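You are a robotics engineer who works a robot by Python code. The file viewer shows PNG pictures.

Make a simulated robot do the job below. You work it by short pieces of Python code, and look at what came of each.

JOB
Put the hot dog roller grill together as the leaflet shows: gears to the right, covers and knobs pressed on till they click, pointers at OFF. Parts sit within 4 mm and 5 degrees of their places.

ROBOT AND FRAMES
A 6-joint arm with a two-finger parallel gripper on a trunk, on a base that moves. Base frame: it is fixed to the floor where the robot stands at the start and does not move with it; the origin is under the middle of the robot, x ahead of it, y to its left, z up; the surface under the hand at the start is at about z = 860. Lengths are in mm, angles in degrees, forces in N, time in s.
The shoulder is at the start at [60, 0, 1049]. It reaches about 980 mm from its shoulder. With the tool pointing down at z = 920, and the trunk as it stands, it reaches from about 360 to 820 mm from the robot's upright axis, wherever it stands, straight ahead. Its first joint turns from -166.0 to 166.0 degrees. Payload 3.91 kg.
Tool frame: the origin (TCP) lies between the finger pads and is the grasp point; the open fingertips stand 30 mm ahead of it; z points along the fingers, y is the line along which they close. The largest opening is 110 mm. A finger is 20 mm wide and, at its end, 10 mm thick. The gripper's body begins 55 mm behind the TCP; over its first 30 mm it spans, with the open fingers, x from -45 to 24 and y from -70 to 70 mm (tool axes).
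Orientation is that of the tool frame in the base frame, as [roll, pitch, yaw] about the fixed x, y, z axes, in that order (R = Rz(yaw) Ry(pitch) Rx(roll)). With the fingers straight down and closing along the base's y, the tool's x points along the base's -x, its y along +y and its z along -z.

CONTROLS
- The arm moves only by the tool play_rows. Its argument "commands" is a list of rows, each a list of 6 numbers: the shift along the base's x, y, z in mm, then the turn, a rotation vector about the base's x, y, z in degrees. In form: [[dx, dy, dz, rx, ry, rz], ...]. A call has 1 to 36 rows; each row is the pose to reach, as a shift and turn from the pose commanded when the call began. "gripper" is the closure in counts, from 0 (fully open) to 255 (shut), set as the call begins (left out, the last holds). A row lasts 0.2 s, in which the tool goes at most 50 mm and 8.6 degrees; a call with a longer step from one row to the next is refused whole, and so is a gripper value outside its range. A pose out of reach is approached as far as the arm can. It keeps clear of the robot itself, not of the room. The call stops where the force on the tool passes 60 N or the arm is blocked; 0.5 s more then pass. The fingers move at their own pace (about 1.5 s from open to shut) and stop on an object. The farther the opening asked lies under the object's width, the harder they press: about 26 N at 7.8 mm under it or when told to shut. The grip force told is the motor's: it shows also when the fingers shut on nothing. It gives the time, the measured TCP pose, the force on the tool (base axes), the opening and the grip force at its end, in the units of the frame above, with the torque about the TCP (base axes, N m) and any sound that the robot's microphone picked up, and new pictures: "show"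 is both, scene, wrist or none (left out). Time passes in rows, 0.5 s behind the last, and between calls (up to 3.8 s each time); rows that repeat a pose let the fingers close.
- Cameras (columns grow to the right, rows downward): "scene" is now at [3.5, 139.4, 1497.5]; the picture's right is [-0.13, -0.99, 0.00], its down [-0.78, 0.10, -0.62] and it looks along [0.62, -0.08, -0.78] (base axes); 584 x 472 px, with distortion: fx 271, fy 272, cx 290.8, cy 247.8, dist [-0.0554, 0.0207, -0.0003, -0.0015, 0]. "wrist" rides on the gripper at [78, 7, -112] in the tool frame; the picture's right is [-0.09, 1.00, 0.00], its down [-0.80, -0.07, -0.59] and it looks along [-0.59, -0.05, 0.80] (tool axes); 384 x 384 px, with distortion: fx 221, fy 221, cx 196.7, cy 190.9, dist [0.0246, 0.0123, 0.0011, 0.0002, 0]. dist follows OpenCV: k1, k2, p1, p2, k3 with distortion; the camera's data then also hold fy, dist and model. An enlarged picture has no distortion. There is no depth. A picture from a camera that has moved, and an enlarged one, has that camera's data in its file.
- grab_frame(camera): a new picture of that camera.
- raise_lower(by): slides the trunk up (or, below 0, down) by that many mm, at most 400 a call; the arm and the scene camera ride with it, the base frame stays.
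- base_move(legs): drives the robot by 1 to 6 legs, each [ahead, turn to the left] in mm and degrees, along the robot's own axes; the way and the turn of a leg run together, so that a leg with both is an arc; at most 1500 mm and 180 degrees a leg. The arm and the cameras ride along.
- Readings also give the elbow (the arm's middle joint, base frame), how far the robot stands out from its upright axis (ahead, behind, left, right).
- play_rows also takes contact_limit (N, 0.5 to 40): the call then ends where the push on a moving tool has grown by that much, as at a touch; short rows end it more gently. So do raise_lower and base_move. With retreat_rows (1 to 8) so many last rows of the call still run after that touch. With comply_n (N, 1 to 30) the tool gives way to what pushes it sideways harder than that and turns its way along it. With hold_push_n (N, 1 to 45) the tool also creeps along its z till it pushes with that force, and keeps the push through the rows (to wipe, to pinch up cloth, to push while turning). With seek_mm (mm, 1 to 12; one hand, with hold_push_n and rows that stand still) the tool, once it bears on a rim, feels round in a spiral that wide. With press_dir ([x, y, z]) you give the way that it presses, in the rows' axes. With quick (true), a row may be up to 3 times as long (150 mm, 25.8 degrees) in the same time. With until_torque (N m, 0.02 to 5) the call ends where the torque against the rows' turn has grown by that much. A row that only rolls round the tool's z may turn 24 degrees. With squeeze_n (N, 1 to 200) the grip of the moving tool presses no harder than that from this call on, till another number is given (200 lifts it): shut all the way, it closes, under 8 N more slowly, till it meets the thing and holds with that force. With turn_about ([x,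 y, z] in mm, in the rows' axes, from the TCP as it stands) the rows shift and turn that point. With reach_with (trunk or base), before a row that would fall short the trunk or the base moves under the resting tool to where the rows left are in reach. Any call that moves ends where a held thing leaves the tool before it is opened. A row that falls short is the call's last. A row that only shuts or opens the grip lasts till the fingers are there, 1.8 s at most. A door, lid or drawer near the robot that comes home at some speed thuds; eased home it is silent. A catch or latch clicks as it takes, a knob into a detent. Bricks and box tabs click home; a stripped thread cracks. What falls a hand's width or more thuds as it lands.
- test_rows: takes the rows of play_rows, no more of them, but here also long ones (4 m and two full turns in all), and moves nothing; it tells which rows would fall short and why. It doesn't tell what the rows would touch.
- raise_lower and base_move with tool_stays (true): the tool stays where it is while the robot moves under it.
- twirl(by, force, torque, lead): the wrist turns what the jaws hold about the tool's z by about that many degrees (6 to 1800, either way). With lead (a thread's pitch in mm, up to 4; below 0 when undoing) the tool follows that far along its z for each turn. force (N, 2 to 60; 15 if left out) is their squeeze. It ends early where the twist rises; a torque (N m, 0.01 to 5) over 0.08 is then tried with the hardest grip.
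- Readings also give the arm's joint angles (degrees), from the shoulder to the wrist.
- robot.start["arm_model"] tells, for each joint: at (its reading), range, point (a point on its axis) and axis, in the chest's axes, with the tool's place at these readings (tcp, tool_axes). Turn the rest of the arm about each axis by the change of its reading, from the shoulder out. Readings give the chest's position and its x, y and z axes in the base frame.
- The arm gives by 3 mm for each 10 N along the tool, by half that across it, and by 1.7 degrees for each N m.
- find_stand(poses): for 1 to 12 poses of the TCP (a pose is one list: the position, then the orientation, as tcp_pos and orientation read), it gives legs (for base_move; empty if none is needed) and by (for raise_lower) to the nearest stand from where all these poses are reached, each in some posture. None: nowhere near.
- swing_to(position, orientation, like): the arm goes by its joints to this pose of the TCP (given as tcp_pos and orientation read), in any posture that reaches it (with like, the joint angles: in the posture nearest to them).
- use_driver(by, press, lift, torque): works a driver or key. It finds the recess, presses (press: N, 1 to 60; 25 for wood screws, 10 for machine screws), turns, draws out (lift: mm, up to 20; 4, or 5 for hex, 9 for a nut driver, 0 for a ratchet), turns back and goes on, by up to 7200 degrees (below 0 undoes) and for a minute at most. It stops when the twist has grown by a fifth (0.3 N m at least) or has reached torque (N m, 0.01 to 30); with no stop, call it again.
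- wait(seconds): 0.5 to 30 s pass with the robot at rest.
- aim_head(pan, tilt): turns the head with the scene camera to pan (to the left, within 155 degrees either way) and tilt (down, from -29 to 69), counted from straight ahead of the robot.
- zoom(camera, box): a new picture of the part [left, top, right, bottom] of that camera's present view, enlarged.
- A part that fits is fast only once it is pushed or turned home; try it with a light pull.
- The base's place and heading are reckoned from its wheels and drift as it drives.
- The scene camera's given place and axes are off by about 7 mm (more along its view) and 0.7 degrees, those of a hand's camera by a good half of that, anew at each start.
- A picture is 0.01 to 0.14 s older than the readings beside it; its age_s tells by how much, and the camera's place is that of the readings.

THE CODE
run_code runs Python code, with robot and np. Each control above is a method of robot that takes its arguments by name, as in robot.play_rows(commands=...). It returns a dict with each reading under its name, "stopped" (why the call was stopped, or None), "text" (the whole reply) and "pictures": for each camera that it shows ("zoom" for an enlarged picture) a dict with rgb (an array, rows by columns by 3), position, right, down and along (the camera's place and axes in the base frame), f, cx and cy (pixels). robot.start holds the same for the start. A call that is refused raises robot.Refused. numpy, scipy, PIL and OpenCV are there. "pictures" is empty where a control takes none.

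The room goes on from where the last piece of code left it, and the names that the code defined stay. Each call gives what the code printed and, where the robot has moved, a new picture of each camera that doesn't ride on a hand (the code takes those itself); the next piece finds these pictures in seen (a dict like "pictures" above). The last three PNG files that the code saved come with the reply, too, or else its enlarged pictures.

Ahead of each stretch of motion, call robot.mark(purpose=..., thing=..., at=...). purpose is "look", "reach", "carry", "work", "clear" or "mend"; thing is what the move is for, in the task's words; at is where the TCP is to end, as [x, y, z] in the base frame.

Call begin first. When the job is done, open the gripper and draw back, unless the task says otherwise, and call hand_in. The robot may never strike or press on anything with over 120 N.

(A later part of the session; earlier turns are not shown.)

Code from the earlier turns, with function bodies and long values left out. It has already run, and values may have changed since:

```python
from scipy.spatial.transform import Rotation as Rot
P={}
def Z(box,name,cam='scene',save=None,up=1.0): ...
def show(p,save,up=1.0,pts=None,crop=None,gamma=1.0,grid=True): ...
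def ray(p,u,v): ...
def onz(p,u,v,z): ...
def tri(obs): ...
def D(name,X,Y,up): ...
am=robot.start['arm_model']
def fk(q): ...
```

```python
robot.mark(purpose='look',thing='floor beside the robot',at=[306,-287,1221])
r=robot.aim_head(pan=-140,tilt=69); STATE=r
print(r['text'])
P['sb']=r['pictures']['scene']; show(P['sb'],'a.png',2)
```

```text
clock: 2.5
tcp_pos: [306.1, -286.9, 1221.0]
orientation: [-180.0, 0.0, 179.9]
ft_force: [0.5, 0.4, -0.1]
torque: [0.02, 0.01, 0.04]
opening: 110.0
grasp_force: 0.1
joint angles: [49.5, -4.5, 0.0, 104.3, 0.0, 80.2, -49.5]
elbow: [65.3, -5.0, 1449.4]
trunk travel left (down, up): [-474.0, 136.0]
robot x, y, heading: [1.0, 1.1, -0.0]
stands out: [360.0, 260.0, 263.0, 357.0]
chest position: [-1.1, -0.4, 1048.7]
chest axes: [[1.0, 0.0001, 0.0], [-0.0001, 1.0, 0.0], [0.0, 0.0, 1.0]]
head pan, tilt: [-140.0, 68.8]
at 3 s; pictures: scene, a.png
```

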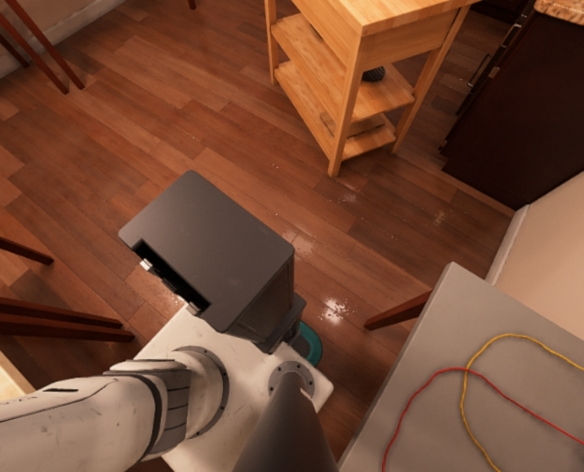

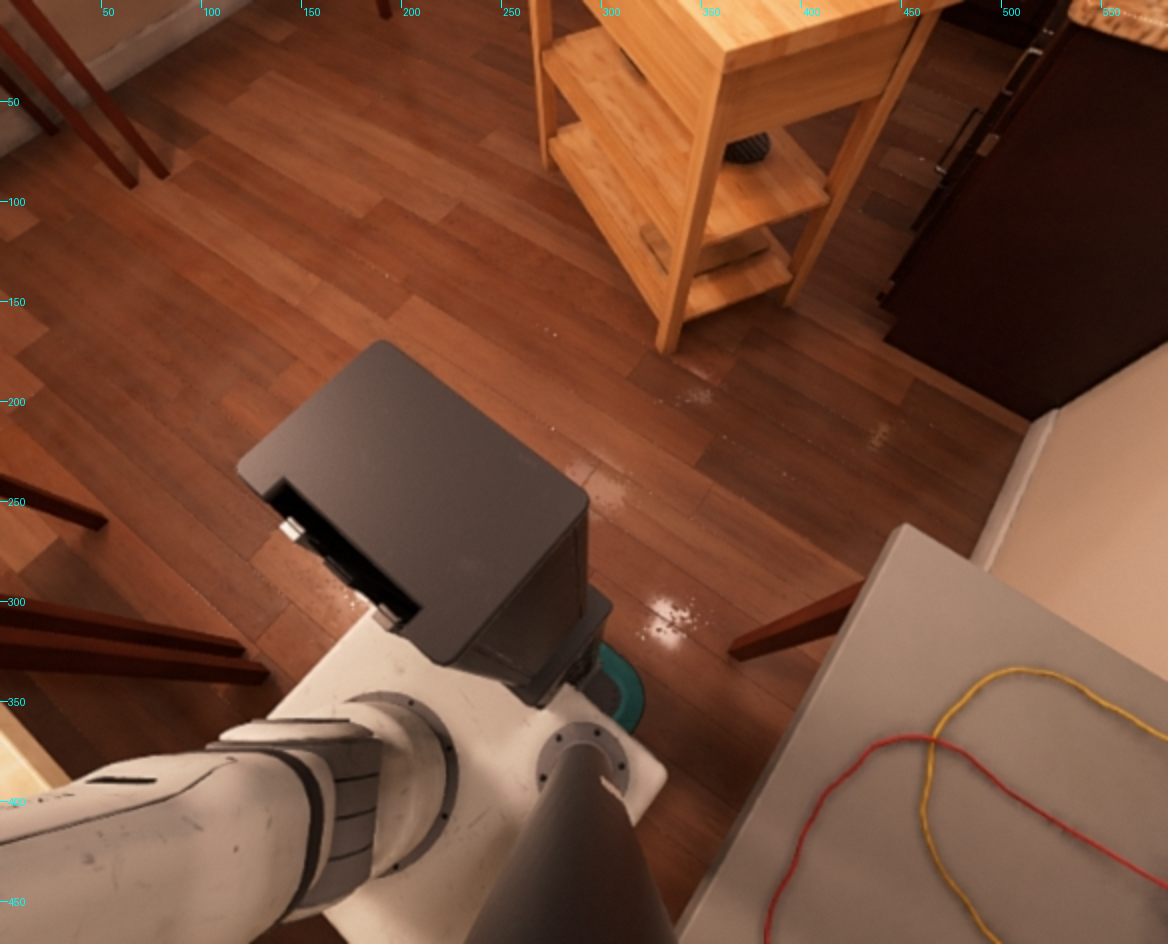

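```python
print(P['sb']['position'])
for k,(X,Y,z) in {'plateRL':(668,773,889),'greyleg':(735,655,0),'greycorner':(903,524,860),'greyedge':(685,930,860),'cart':(665,352,0),'leg':(265,675,0),'colA':(383,340,1150),'colB':(590,495,1150),'colC':(445,665,1150),'colD':(237,467,1150),'car':(612,603,889),'car2':(540,708,889),'teal':(644,690,200)}.items():
    print(k,onz(*D('sb',X,Y,2),z))
```

```text
[-121.5  112.1 1476.3]
plateRL [-127.5  217.   889. ]
greyleg [-476.2  341.9    0. ]
greycorner [-528.5  281.   860. ]
greyedge [-29.3 317.8 860. ]
cart [-1121.2  -374.2     0. ]
leg [ 363.7 -573.2    0. ]
colA [-218.3 -160.5 1150. ]
colB [-222.3   33.8 1150. ]
colC [ -87.    36.9 1150. ]
colD [ -85.5 -160.5 1150. ]
car [-222.1   69.3  889. ]
car2 [-92.   80.5 889. ]
teal [-235.   196.5  200. ]
at 3 s; pictures: none, as the robot has not moved
```

```python
robot.mark(purpose='reach',thing='stand in reach of the grill and all its parts',at=[371,-537,1221])
r=robot.aim_head(pan=-7.5,tilt=51.5); STATE=r
print({k:v for k,v in r['pictures']['scene'].items() if k!='rgb'})
r=robot.base_move(legs=[[-40,-90],[185,0],[141,90]]); STATE=r
print(r['text'])
print({k:v for k,v in r['pictures']['scene'].items() if k!='rgb'})
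P['w1']=robot.grab_frame(camera='wrist')['pictures']['wrist']; show(P['w1'],'a.png',2)
```

```text
{'position': array([   3.5,  139.3, 1497.5]), 'right': array([-0.1, -1. ,  0. ]), 'down': array([-0.8,  0.1, -0.6]), 'along': array([ 0.6, -0.1, -0.8]), 'f': 271.0, 'cx': 290.8, 'cy': 247.8, 'fy': 272.0, 'dist': array([-0.1,  0. , -0. , -0. ,  0. ]), 'model': 'radial', 'age_s': 0.021}
clock: 14.0
tcp_pos: [34.1, -646.9, 1220.9]
orientation: [-179.9, 0.1, 137.7]
ft_force: [0.3, 0.4, 0.3]
torque: [-0.03, 0.03, 0.0]
opening: 110.0
grasp_force: 0.0
joint angles: [48.9, -4.7, 0.0, 104.3, 0.0, 80.3, -48.9]
elbow: [41.9, -273.8, 1451.8]
the trunk leant on something, up to 54 N
trunk travel left (down, up): [-474.0, 136.0]
robot x, y, heading: [-0.6, -231.2, -42.2]
stands out: [362.0, 260.0, 263.0, 354.0]
chest position: [-4.4, -230.1, 1049.3]
chest axes: [[0.7412, -0.6713, -0.0001], [0.6713, 0.7412, 0.0], [0.0, -0.0001, 1.0]]
head pan, tilt: [-7.6, 51.5]
stops so far: 1
stopped in leg 3: the robot was blocked (no touch is felt); the commanded pose is now the measured one
{'position': array([  92.6, -129.4, 1497.5]), 'right': array([-0.8, -0.6,  0. ]), 'down': array([-0.5,  0.6, -0.6]), 'along': array([ 0.4, -0.5, -0.8]), 'f': 271.0, 'cx': 290.8, 'cy': 247.8, 'fy': 272.0, 'dist': array([-0.1,  0. , -0. , -0. ,  0. ]), 'model': 'radial', 'age_s': 0.034}
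at 14 s; pictures: scene, a.png
```

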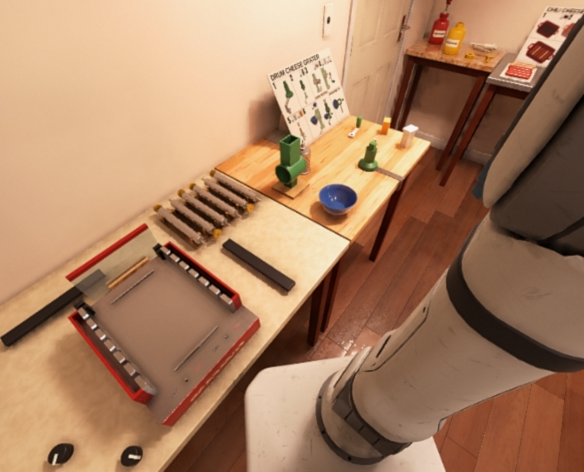

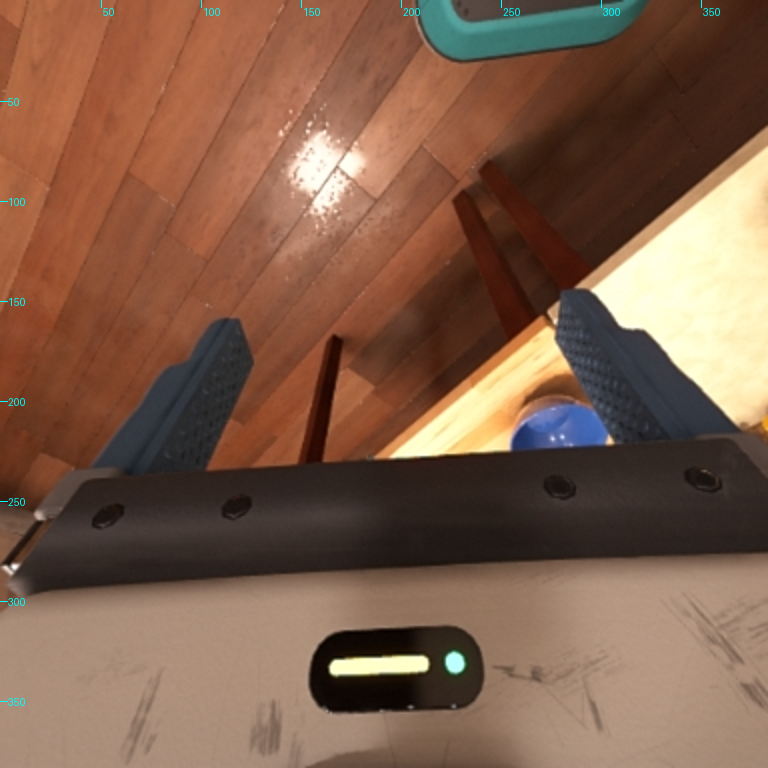

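```python
def proj(p,X):
    X=np.atleast_2d(X)-p['position']; z=X@p['along']; x=X@p['right']/z; y=X@p['down']/z
    if 'dist' in p:
        k1,k2,p1,p2,k3=p['dist']; r2=x*x+y*y; g=1+k1*r2+k2*r2*r2
        x,y=x*g+2*p1*x*y+p2*(r2+2*x*x), y*g+p1*(r2+2*y*y)+2*p2*x*y
    return np.c_[p['cx']+p['f']*x,p['cy']+p.get('fy',p['f'])*y]
P['s1']=seen['scene']
c=np.array(STATE['chest position']);A=np.array(STATE['chest axes'])
cor=c+170*A[0]+222*A[1]; cor[2]=860; print(cor)
p=Z([180,310,330,432],'s1_gap'); show(p,'a.png',1.2,pts=proj(p,cor))
Z([60,230,270,430],'s1_grill',save='b.png',up=2)
Z([148,160,268,257],'s1_rol',save='c.png',up=2)
Z([60,220,180,317],'s1_gB');Z([65,295,185,392],'s1_gL');Z([145,235,265,332],'s1_gR');Z([140,310,280,425],'s1_gF');Z([210,225,307,304],'s1_cov2');Z([0,265,120,362],'s1_cov1');Z([40,400,160,472],'s1_knobs')
```

```text
[ 270.6 -179.7  860. ]
at 14 s; pictures: a.png, b.png, c.png
```

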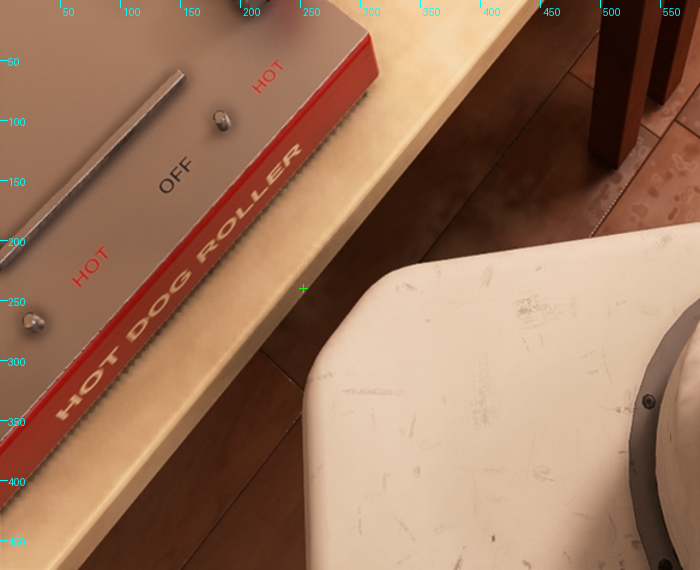

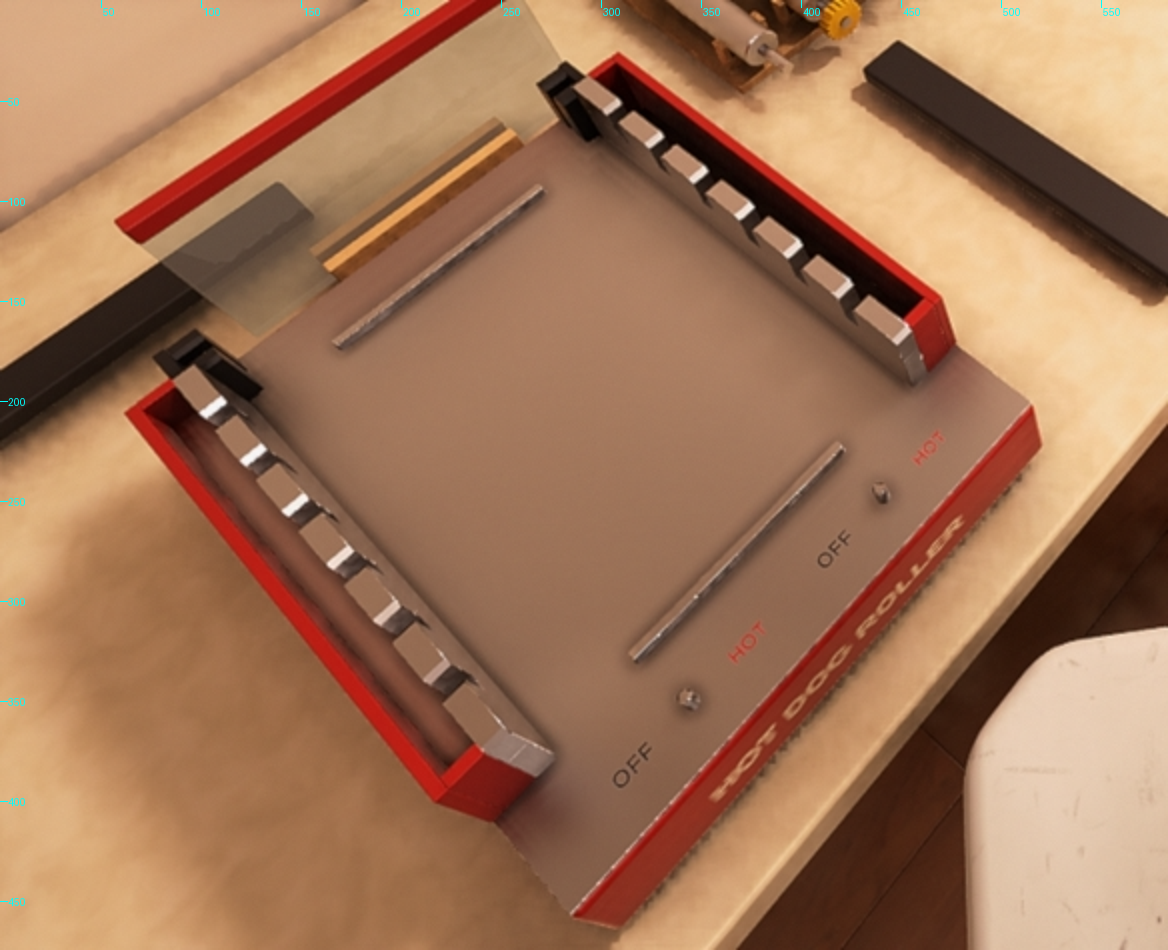

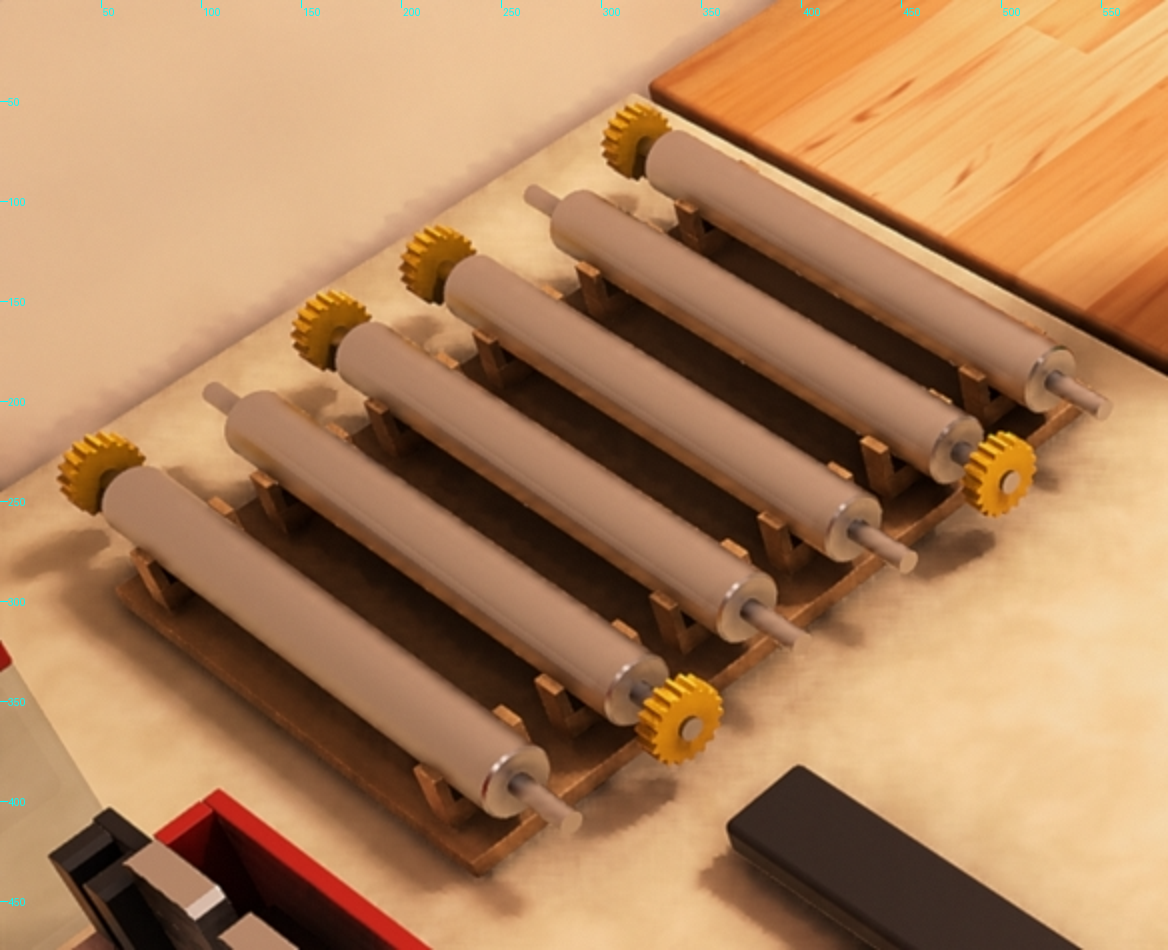

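```python
e1=onz(*D('s1_gap',55,565,1.2),858);e2=onz(*D('s1_gap',520,5,1.2),858);print(e1,e2,np.degrees(np.arctan2(e2[0]-e1[0],e1[1]-e2[1])))
def clear(x,y,h):
    n=np.array([e1[1]-e2[1],e2[0]-e1[0]]);n/=np.linalg.norm(n)
    c,s=np.cos(np.radians(h)),np.sin(np.radians(h))
    return min((e1[:2]-np.array([x+a*c-b*s,y+a*s+b*c]))@n for a,b in[(172,224),(172,-140),(-130,224)])
for h in(-42,-38,-30,-20,-10,0,3):print(h,clear(-3,-231,h),clear(55,-235,h))
print(onz(*D('s1_grill',574,913,2),920),onz(*D('s1_grill',1032,405,2),920))
print(onz(*D('s_front',144,692,2),920),onz(*D('s_front',1104,513,2),920))
```

```text
[271.7 -33.3 858. ] [ 286.5 -362.   858. ] 2.5745455503651744
-42 3.5987789731530633 -54.1630005307678
-38 6.990080540946194 -50.771698962974675
-30 17.788537218517153 -39.973242285403714
-20 38.52053430140819 -19.24124520251268
-10 66.69101335946813 8.929233855547283
0 101.44402864146792 43.68224913754705
3 110.29748186112043 52.53570235719955
[303.9 -15.  920. ] [ 315.3 -278.7  920. ]
[313.4  -9.8 920. ] [ 332.9 -277.4  920. ]
at 14 s; pictures: none, as the robot has not moved
```

```python
robot.mark(purpose='mend',thing='stand in reach of the grill and all its parts',at=[362,-523,1221])
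r=robot.base_move(legs=[[0,34],[58,8]]); STATE=r
print(r['text'])
P['s2']=r['pictures']['scene']
def W(name,save=None,up=2):
    p=robot.grab_frame(camera='wrist')['pictures']['wrist'];p['cam']='wrist';p['tcp']=np.array(STATE['tcp_pos']); p['ori']=np.array(STATE['orientation']);P[name]=p
    if save: show(p,save,up)
    return p
W('w2','a.png')
```

```text
clock: 17.2
tcp_pos: [363.0, -518.5, 1220.9]
orientation: [-179.9, 0.1, -179.8]
ft_force: [0.9, 0.4, -0.4]
torque: [-0.03, 0.02, 0.0]
opening: 110.0
grasp_force: 0.1
joint angles: [49.0, -4.7, 0.0, 104.3, 0.1, 80.3, -49.0]
elbow: [118.6, -236.5, 1450.6]
trunk travel left (down, up): [-474.0, 136.0]
robot x, y, heading: [54.1, -235.7, 0.1]
stands out: [362.0, 260.0, 263.0, 354.0]
chest position: [55.2, -237.2, 1048.0]
chest axes: [[1.0, 0.0012, -0.0003], [-0.0012, 1.0, 0.0], [0.0003, 0.0, 1.0]]
head pan, tilt: [-7.6, 51.5]
stops so far: 1
at 17 s; pictures: scene, a.png
```

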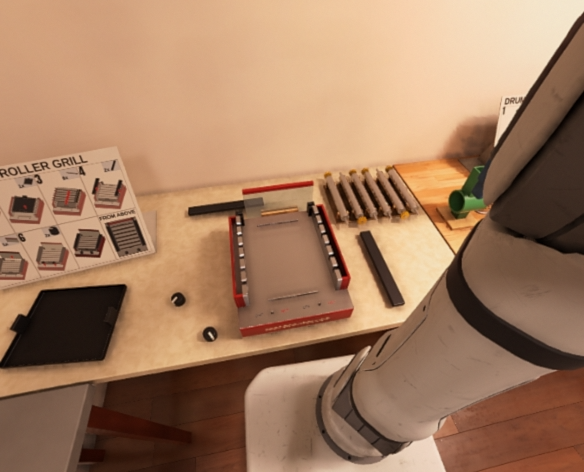

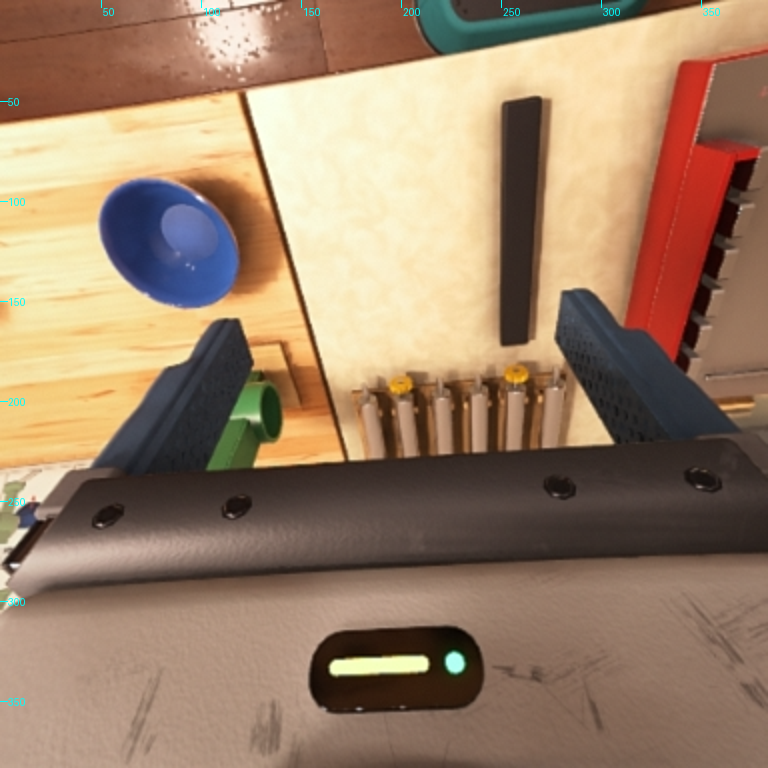

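```python
Z([228,250,358,345],'s2_gF',save='a.png',up=2)
Z([222,175,342,272],'s2_gB',save='b.png',up=2)
Z([315,155,420,240],'s2_rol',save='c.png',up=2)
Z([345,225,425,312],'s2_cov2');Z([180,175,277,254],'s2_cov1');Z([160,285,230,347],'s2_knobs');Z([0,275,135,375],'s2_tray')
Z([160,165,300,240],'w2_rol','wrist');Z([225,20,384,200],'w2_cov2','wrist')
Z([225,255,285,310],'s2_gFL');Z([300,245,360,300],'s2_gFR');Z([222,200,282,255],'s2_gBL');Z([290,195,350,250],'s2_gBR');Z([262,290,330,325],'s2_sh')
```

```text
at 17 s; pictures: a.png, b.png, c.png
```

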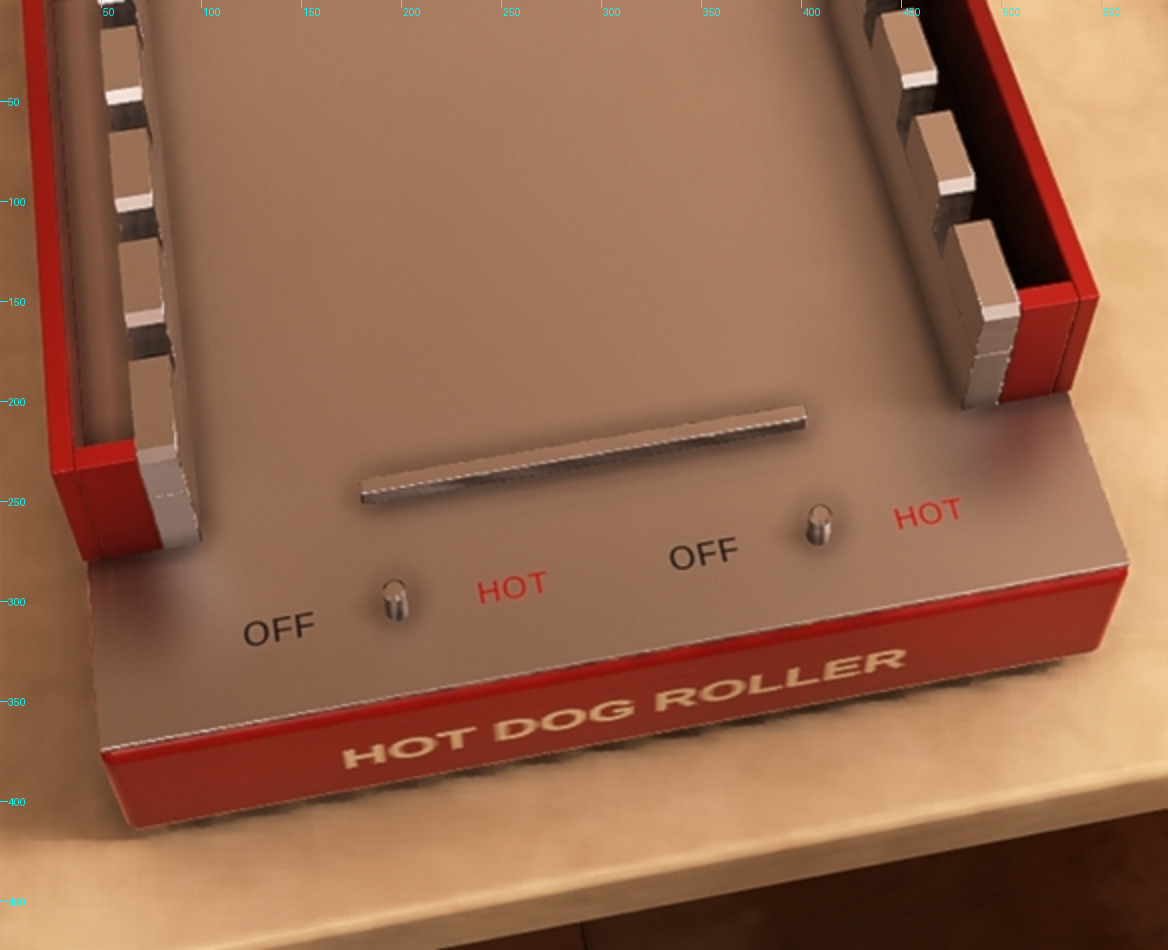

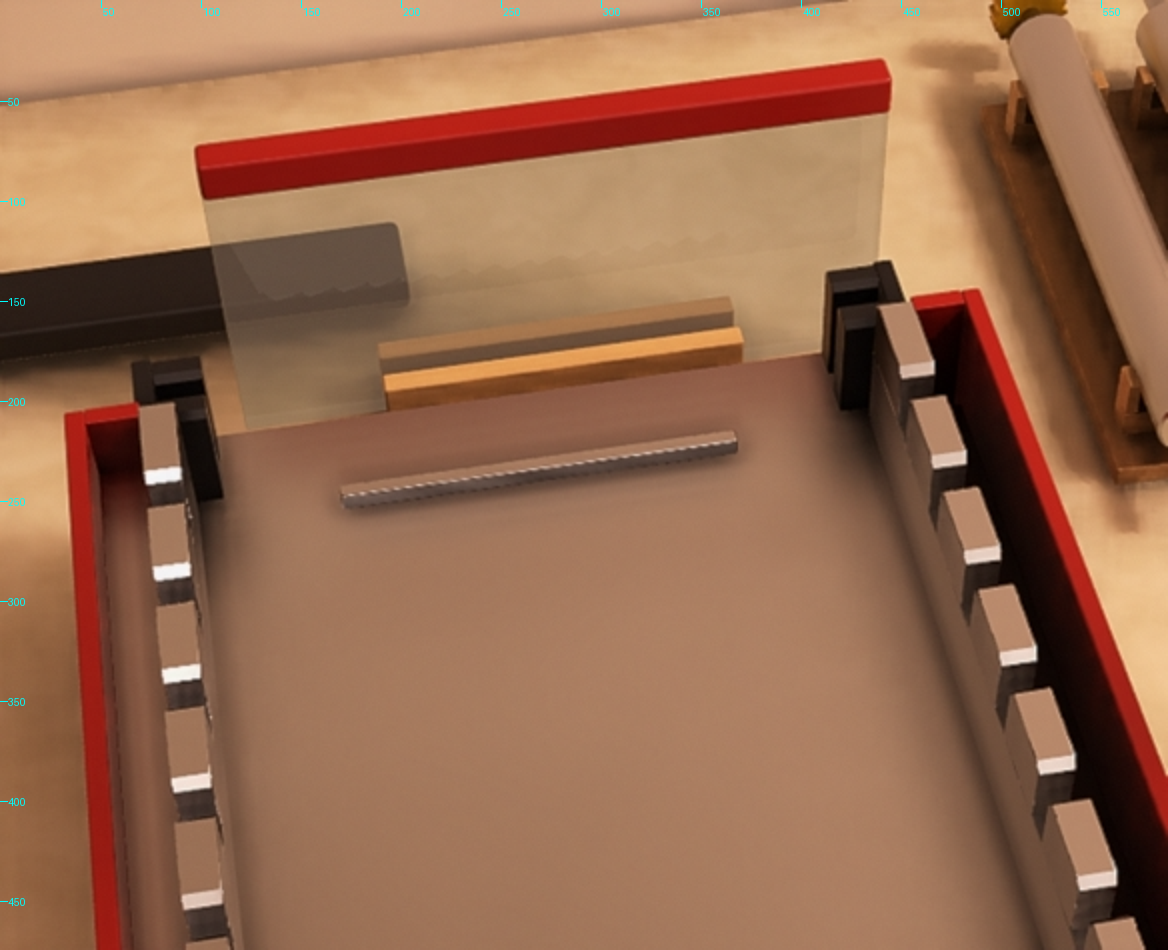

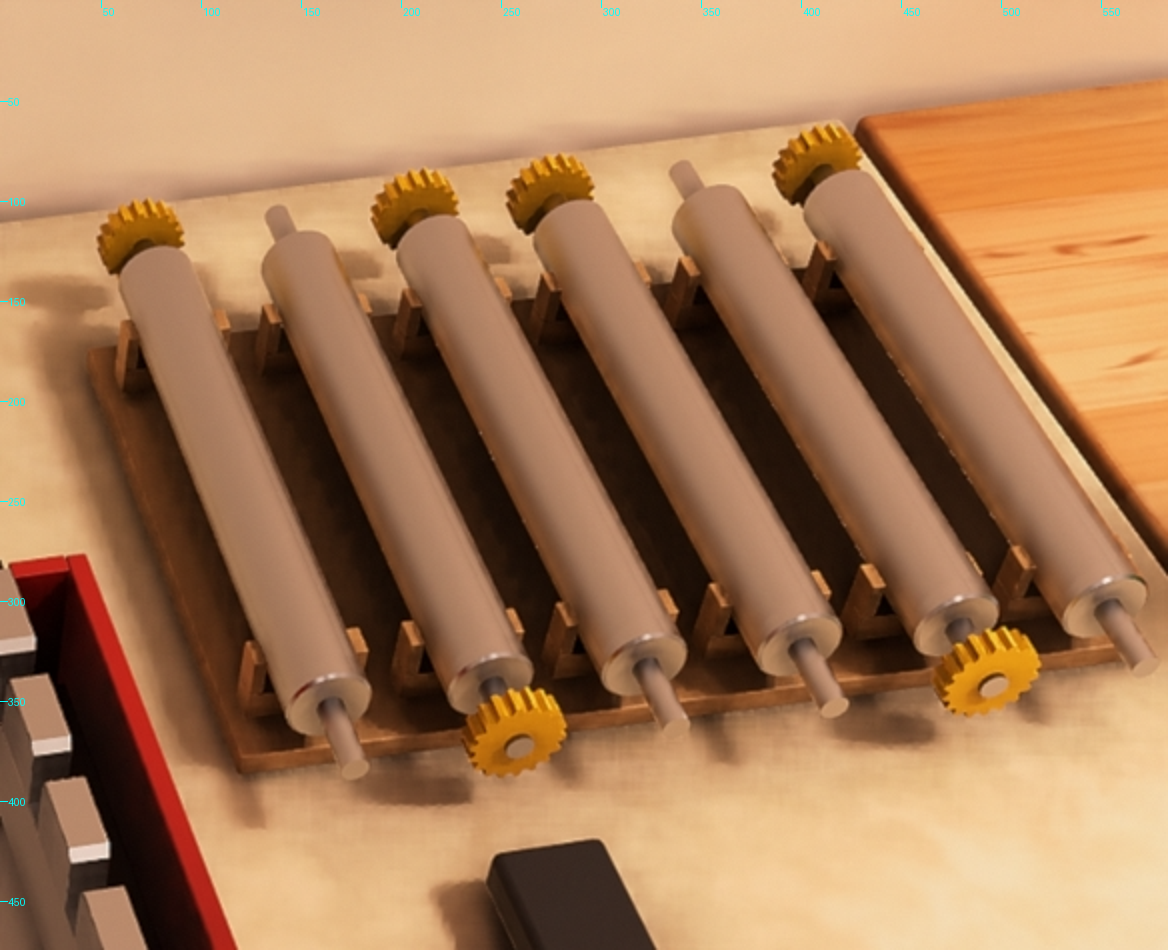

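```python
show(P['s2_tray'],'a.png',2,gamma=.5);show(P['s0_tray'],'b.png',2,gamma=.5);show(P['s0_trayR'],'c.png',2,gamma=.5)
```

```text
at 17 s; pictures: a.png, b.png, c.png
```

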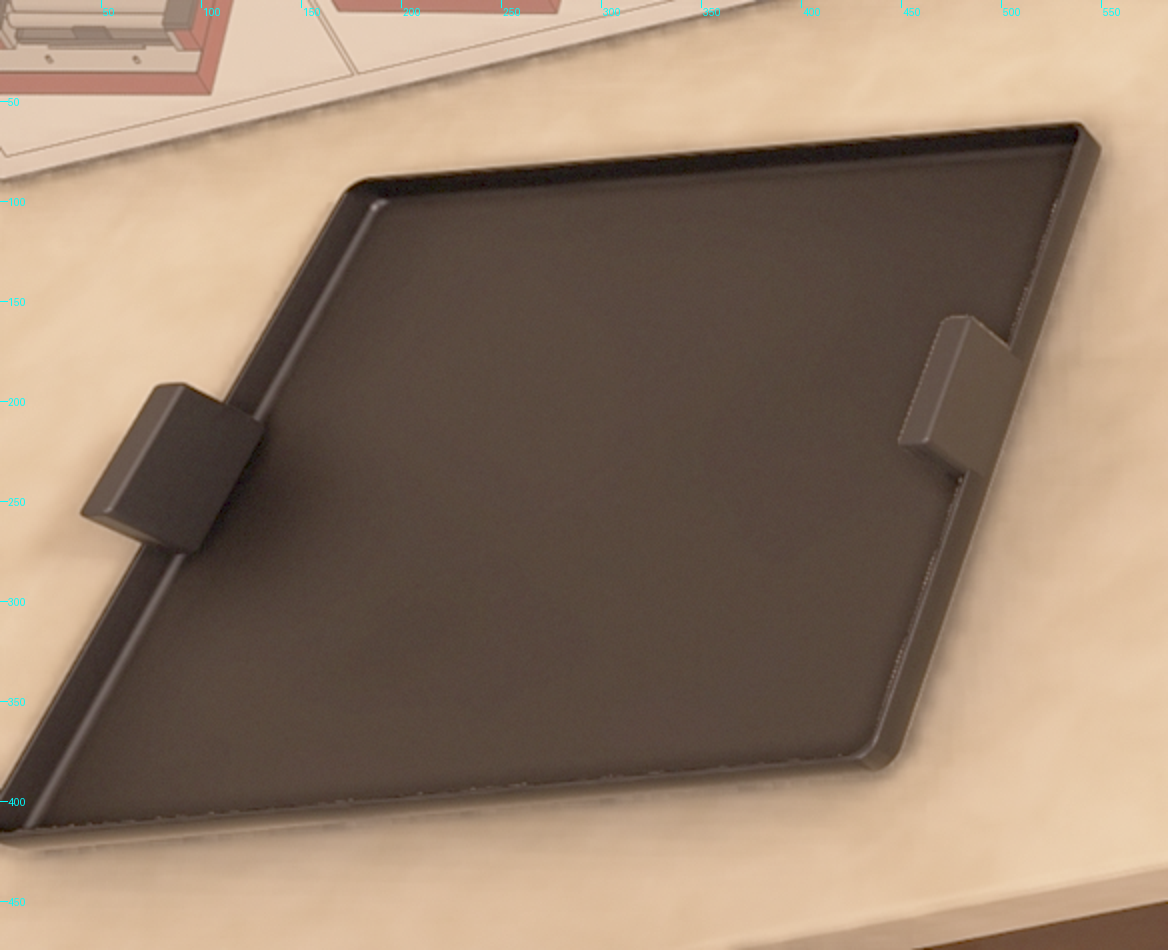

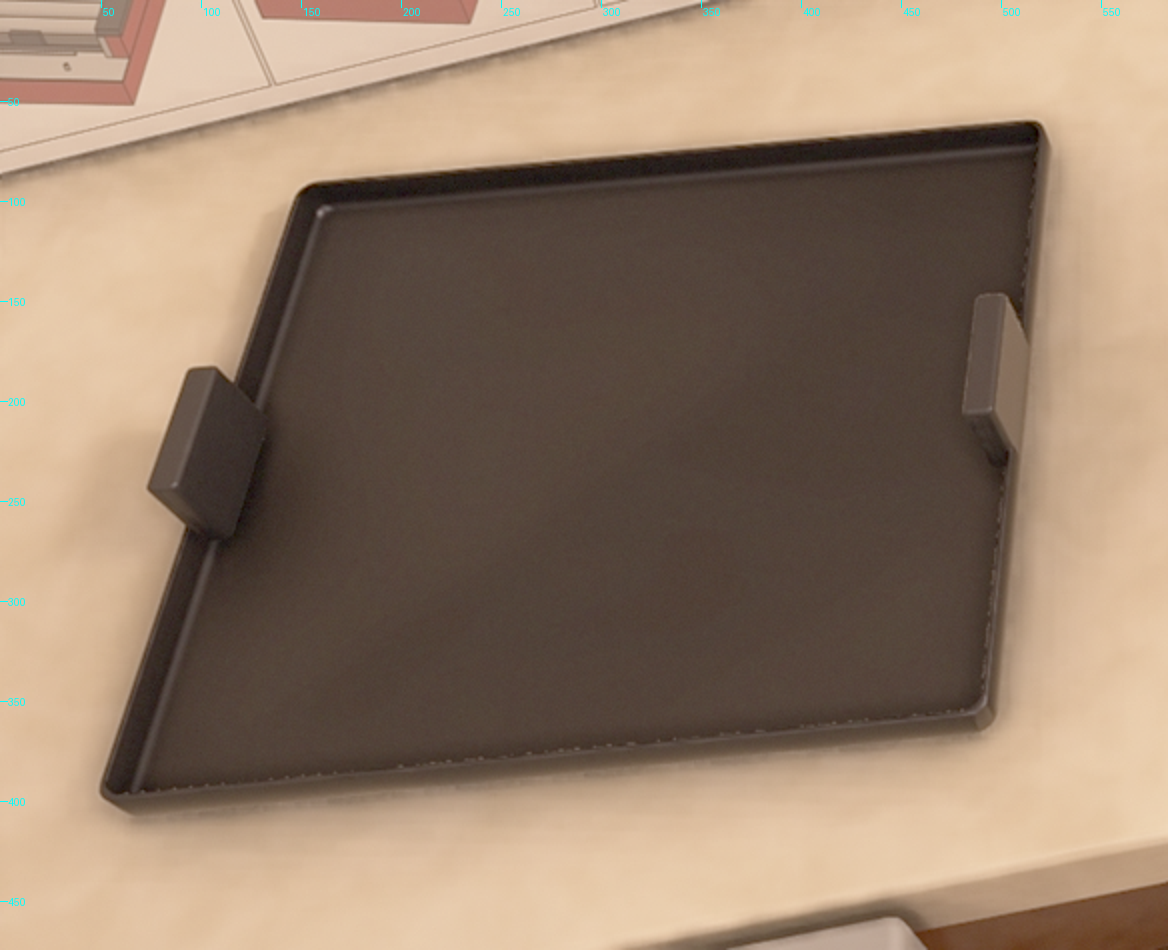

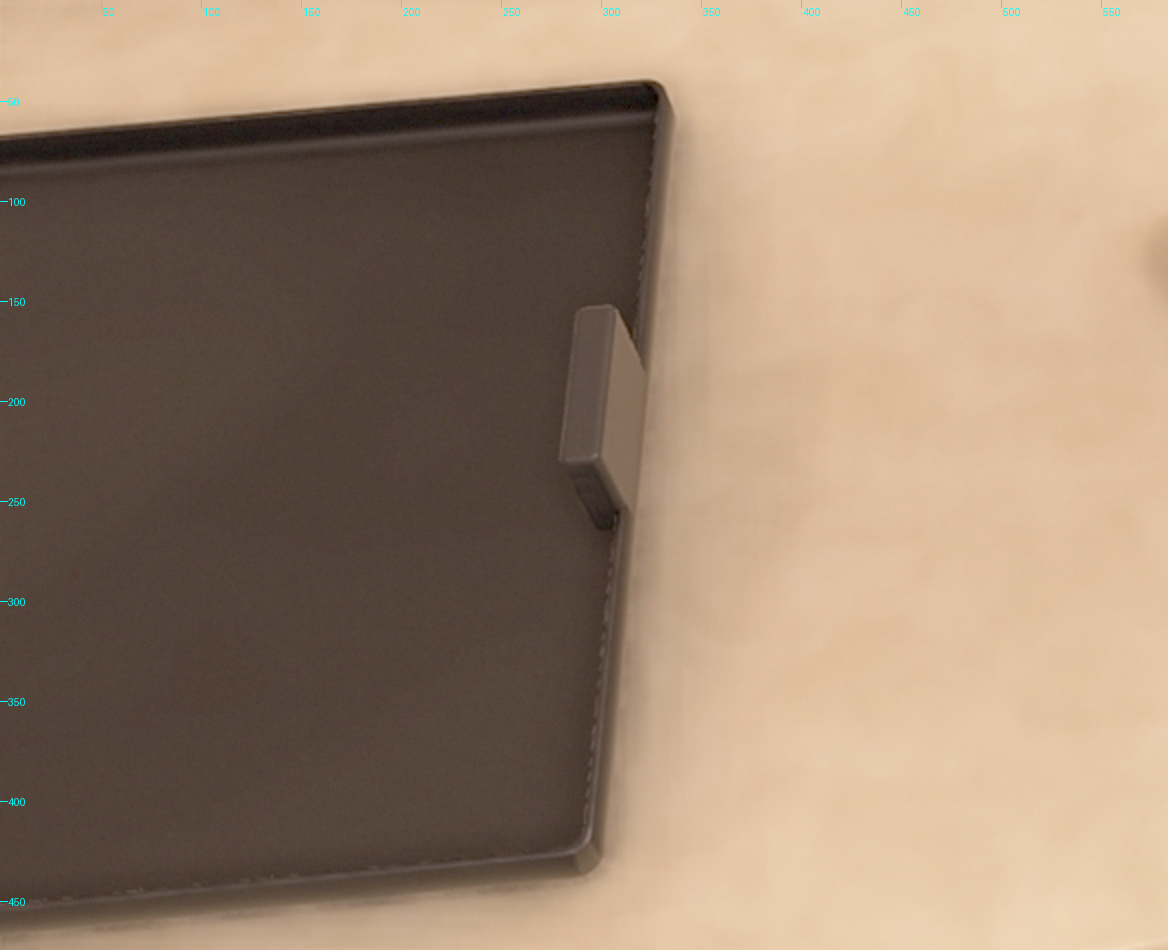

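```python
show(P['w2_rol'],'a.png',2.5);show(P['w2_cov2'],'b.png',2.5,gamma=.7);show(P['s2_cov2'],'c.png',2,gamma=.6)
```

```text
at 17 s; pictures: a.png, b.png, c.png
```

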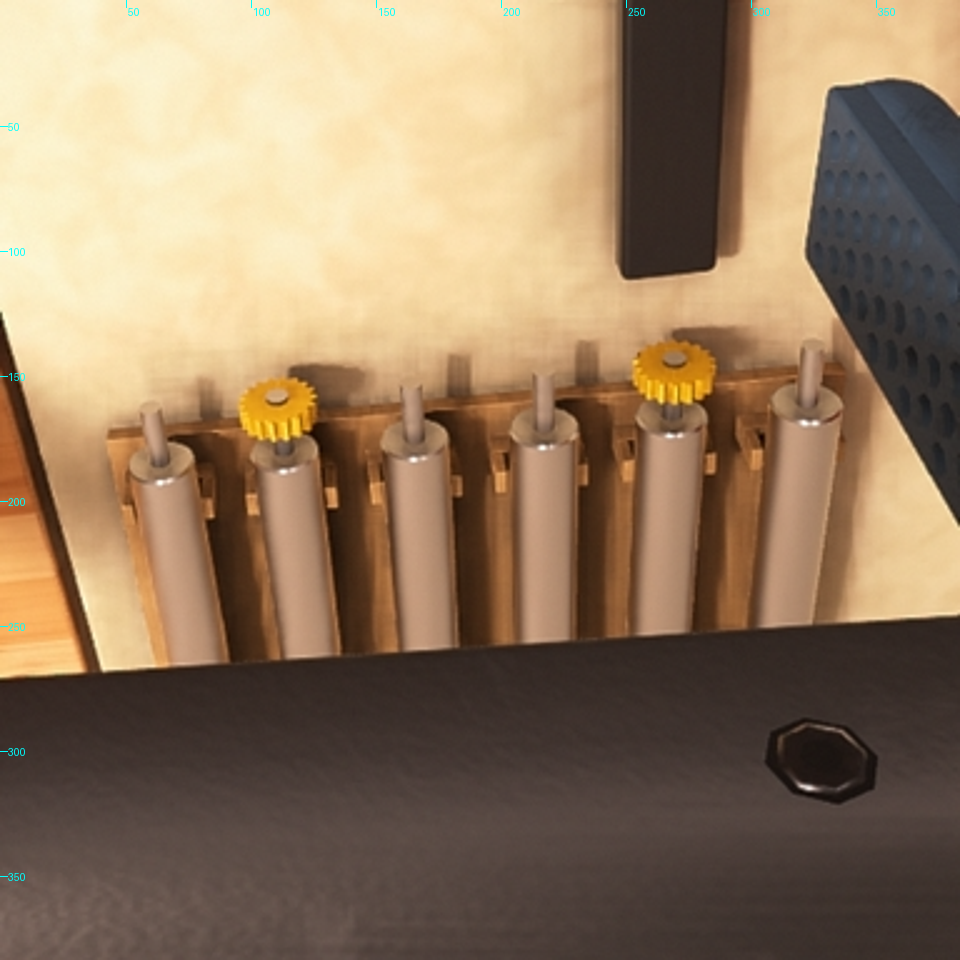

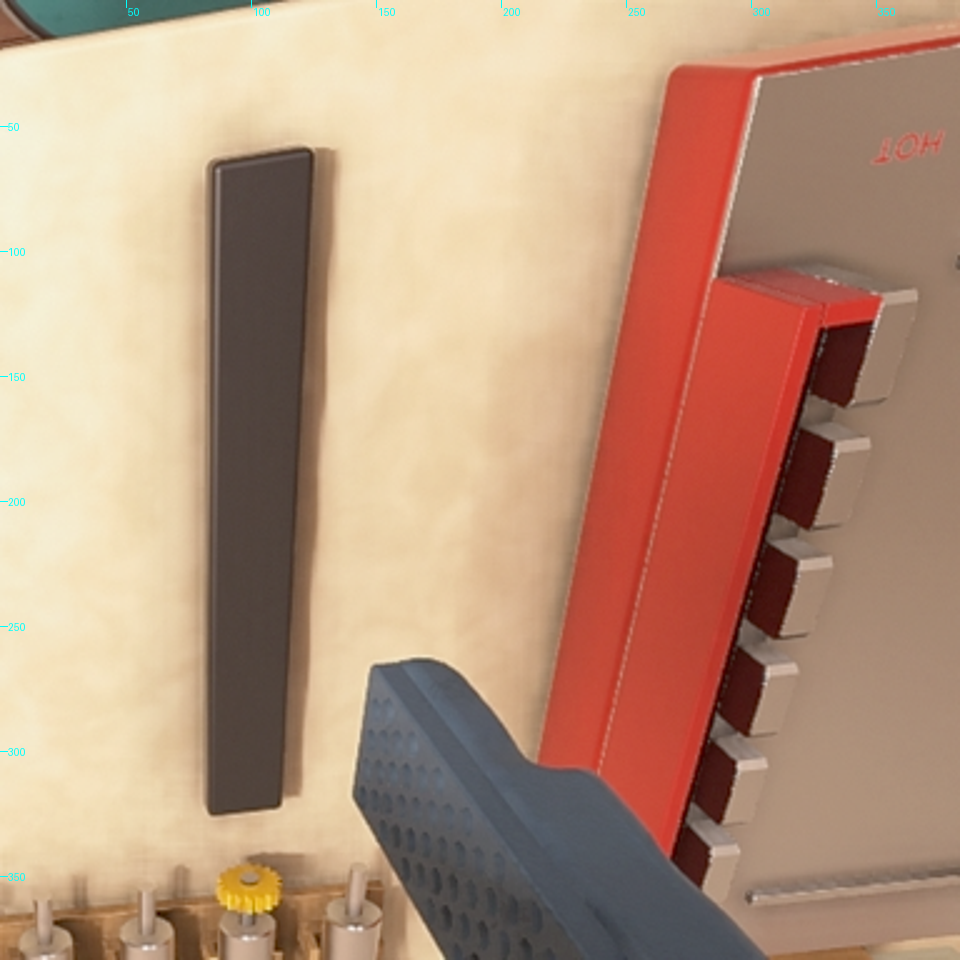

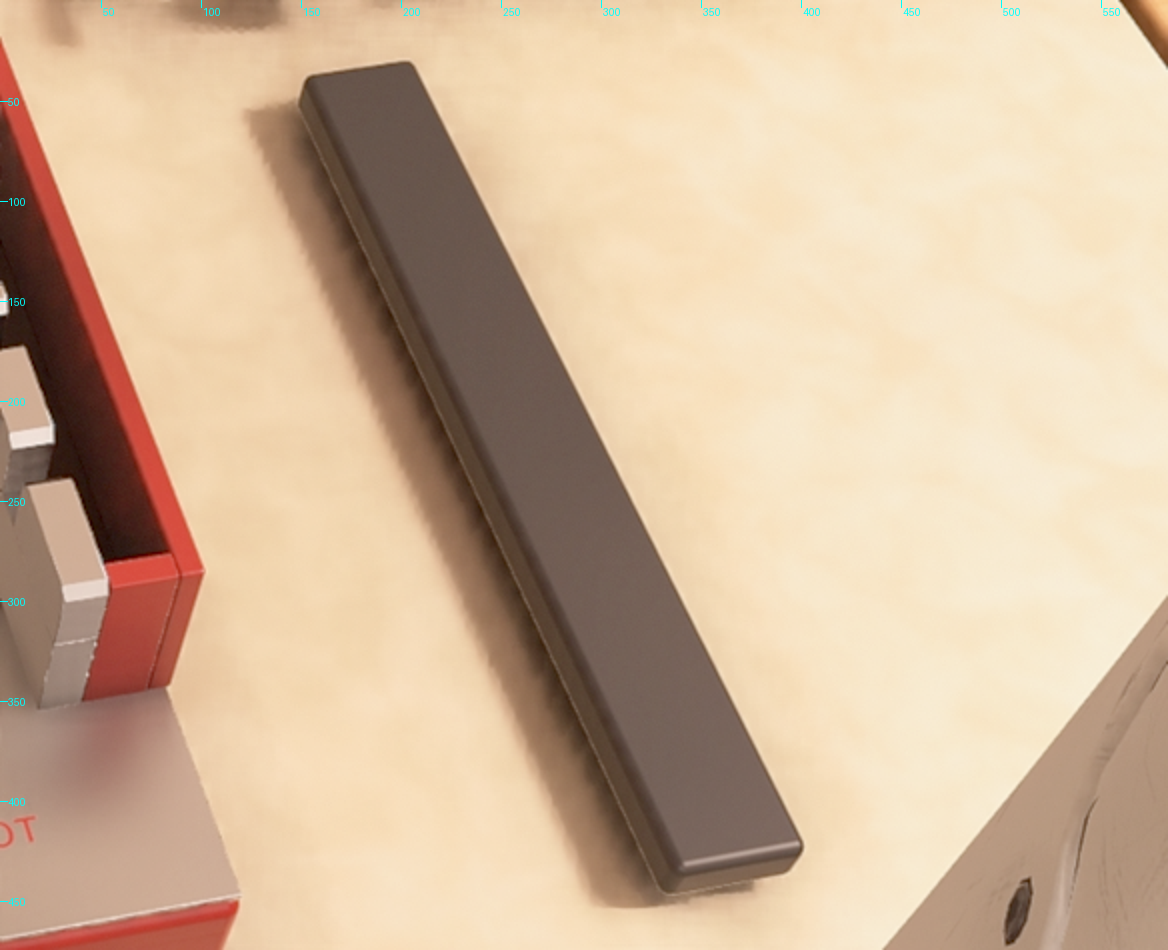

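```python
from scipy.spatial.transform import Slerp
from scipy.ndimage import gaussian_filter1d
def Rori(o): return Rot.from_euler('xyz',o,degrees=True)
def RT(psi,tx=0,ty=0):
    # psi: heading of the hand (0 = camera on the robot's side); tx,ty: leans about heading axes
    return Rot.from_euler('z',psi,degrees=True)*Rot.from_euler('xy',[tx,ty],degrees=True)*Rori([180,0,180])
CMD=[np.array(STATE['tcp_pos'],float),Rori(STATE['orientation'])]
def plan(wps,v=42,w=7.5,blend=25,start=None,ease=True):
    p0,R0=start or CMD
    pts=[np.array(p0,float)];Rs=[R0]
    for p,R in wps: pts.append(np.array(p,float));Rs.append(R if R is not None else Rs[-1])
    rv=[(R*R0.inv()).as_rotvec(degrees=True) for R in Rs]
    K=np.array([np.r_[p-p0,r] for p,r in zip(pts,rv)])
    # blend corners with quadratic beziers
    L=lambda d: max(np.linalg.norm(d[:3]),np.linalg.norm(d[3:])*v/w)
    out=[K[0]]
    for i in range(1,len(K)-1):
        a,b,c=K[i-1],K[i],K[i+1]
        fa=min(.5,blend/max(L(a-b),1e-6));fc=min(.5,blend/max(L(c-b),1e-6))
        A=b+(a-b)*fa;C=b+(c-b)*fc
        for t in np.linspace(0,1,12): out.append((1-t)**2*A+2*t*(1-t)*b+t*t*C)
    out.append(K[-1]);out=np.array(out)
    s=np.r_[0,np.cumsum([L(d) for d in np.diff(out,axis=0)])]+np.arange(len(out))*1e-9
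    n=1
    while True:
        wt=np.ones(n)
        if ease:
            for i in range(n): wt[i]=min(1,(i+.8)/2.3,(n-i-.4)/2.6)
        if wt.sum()*v>=s[-1]: break
        n+=1
    ss=np.cumsum(wt)/wt.sum()*s[-1]
    return np.array([np.interp(ss,s,out[:,j]) for j in range(6)]).T
def brief(r):
    t=r['text'].split('\n'); skip=('elbow','trunk travel','robot x','stands out','chest axes','head pan','clock')
    print(' | '.join(l for l in t if not l.startswith(skip)))
def play(rows,**kw):
    global STATE
    rows=np.array(rows,float)
    r=robot.play_rows(commands=np.round(rows,3).tolist(),**kw); STATE=r
    if r['stopped'] or 'commanded pose is now' in r['text'] or 'hold_push_n' in kw or 'comply_n' in kw:
        CMD[0]=np.array(r['tcp_pos'],float);CMD[1]=Rori(r['orientation'])
    else:
        CMD[0]=CMD[0]+rows[-1,:3];CMD[1]=Rot.from_rotvec(rows[-1,3:],degrees=True)*CMD[1]
    brief(r)
    print('   meas-cmd',np.array(r['tcp_pos'])-CMD[0],np.round((Rori(r['orientation'])*CMD[1].inv()).as_rotvec(degrees=True),2).tolist(),'rows',len(rows))
    return r
def go(wps,v=42,w=7.5,blend=25,test=True,**kw):
    rows=plan(wps,v,w,blend)
    assert len(rows)<=36,len(rows)
    return play(rows,**kw)
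def tst(wps,v=42,w=7.5,blend=25):
    rows=plan(wps,v,w,blend)
    if len(rows)>36: rows=rows[np.linspace(0,len(rows)-1,36).round().astype(int)]
    print(robot.test_rows(commands=rows.round(2).tolist())['text'])
def G(mm): return int(round(255*(1-mm/110)))
tst([([415,-150,1110],RT(0)),([395,305,1000],RT(0)),([395,305,895],RT(0))])
```

```text
every row is in reach
at 17 s; pictures: scene
```

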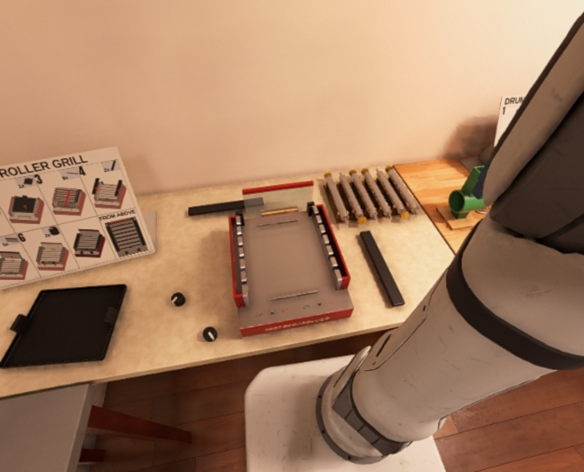

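```python
robot.mark(purpose='reach',thing='drip tray',at=[395,305,897])
go([([415,-150,1110],RT(0))],gripper=G(32))
W('w3','a.png',2.5)
Z([60,0,220,130],'w3_FR','wrist','b.png',2.5)
Z([170,0,330,130],'w3_FL','wrist','c.png',2.5)
```

```text
tcp_pos: [413.9, -150.6, 1110.6] | orientation: [-179.9, 0.0, -179.9] | ft_force: [0.2, -0.8, -1.1] | torque: [-0.01, -0.04, -0.03] | opening: 31.7 | grasp_force: 0.0 | joint angles: [-15.7, -10.4, 0.0, 127.4, 0.0, 63.0, 15.8] | joints allow a turn about the tool's z of: [150.0, -180.0] | chest position: [55.0, -237.1, 1048.0] | stops so far: 1
   meas-cmd [-1.1 -0.6  0.6] [-0.1, -0.0, 0.1] rows 12
at 20 s; pictures: scene, a.png, b.png, c.png
```

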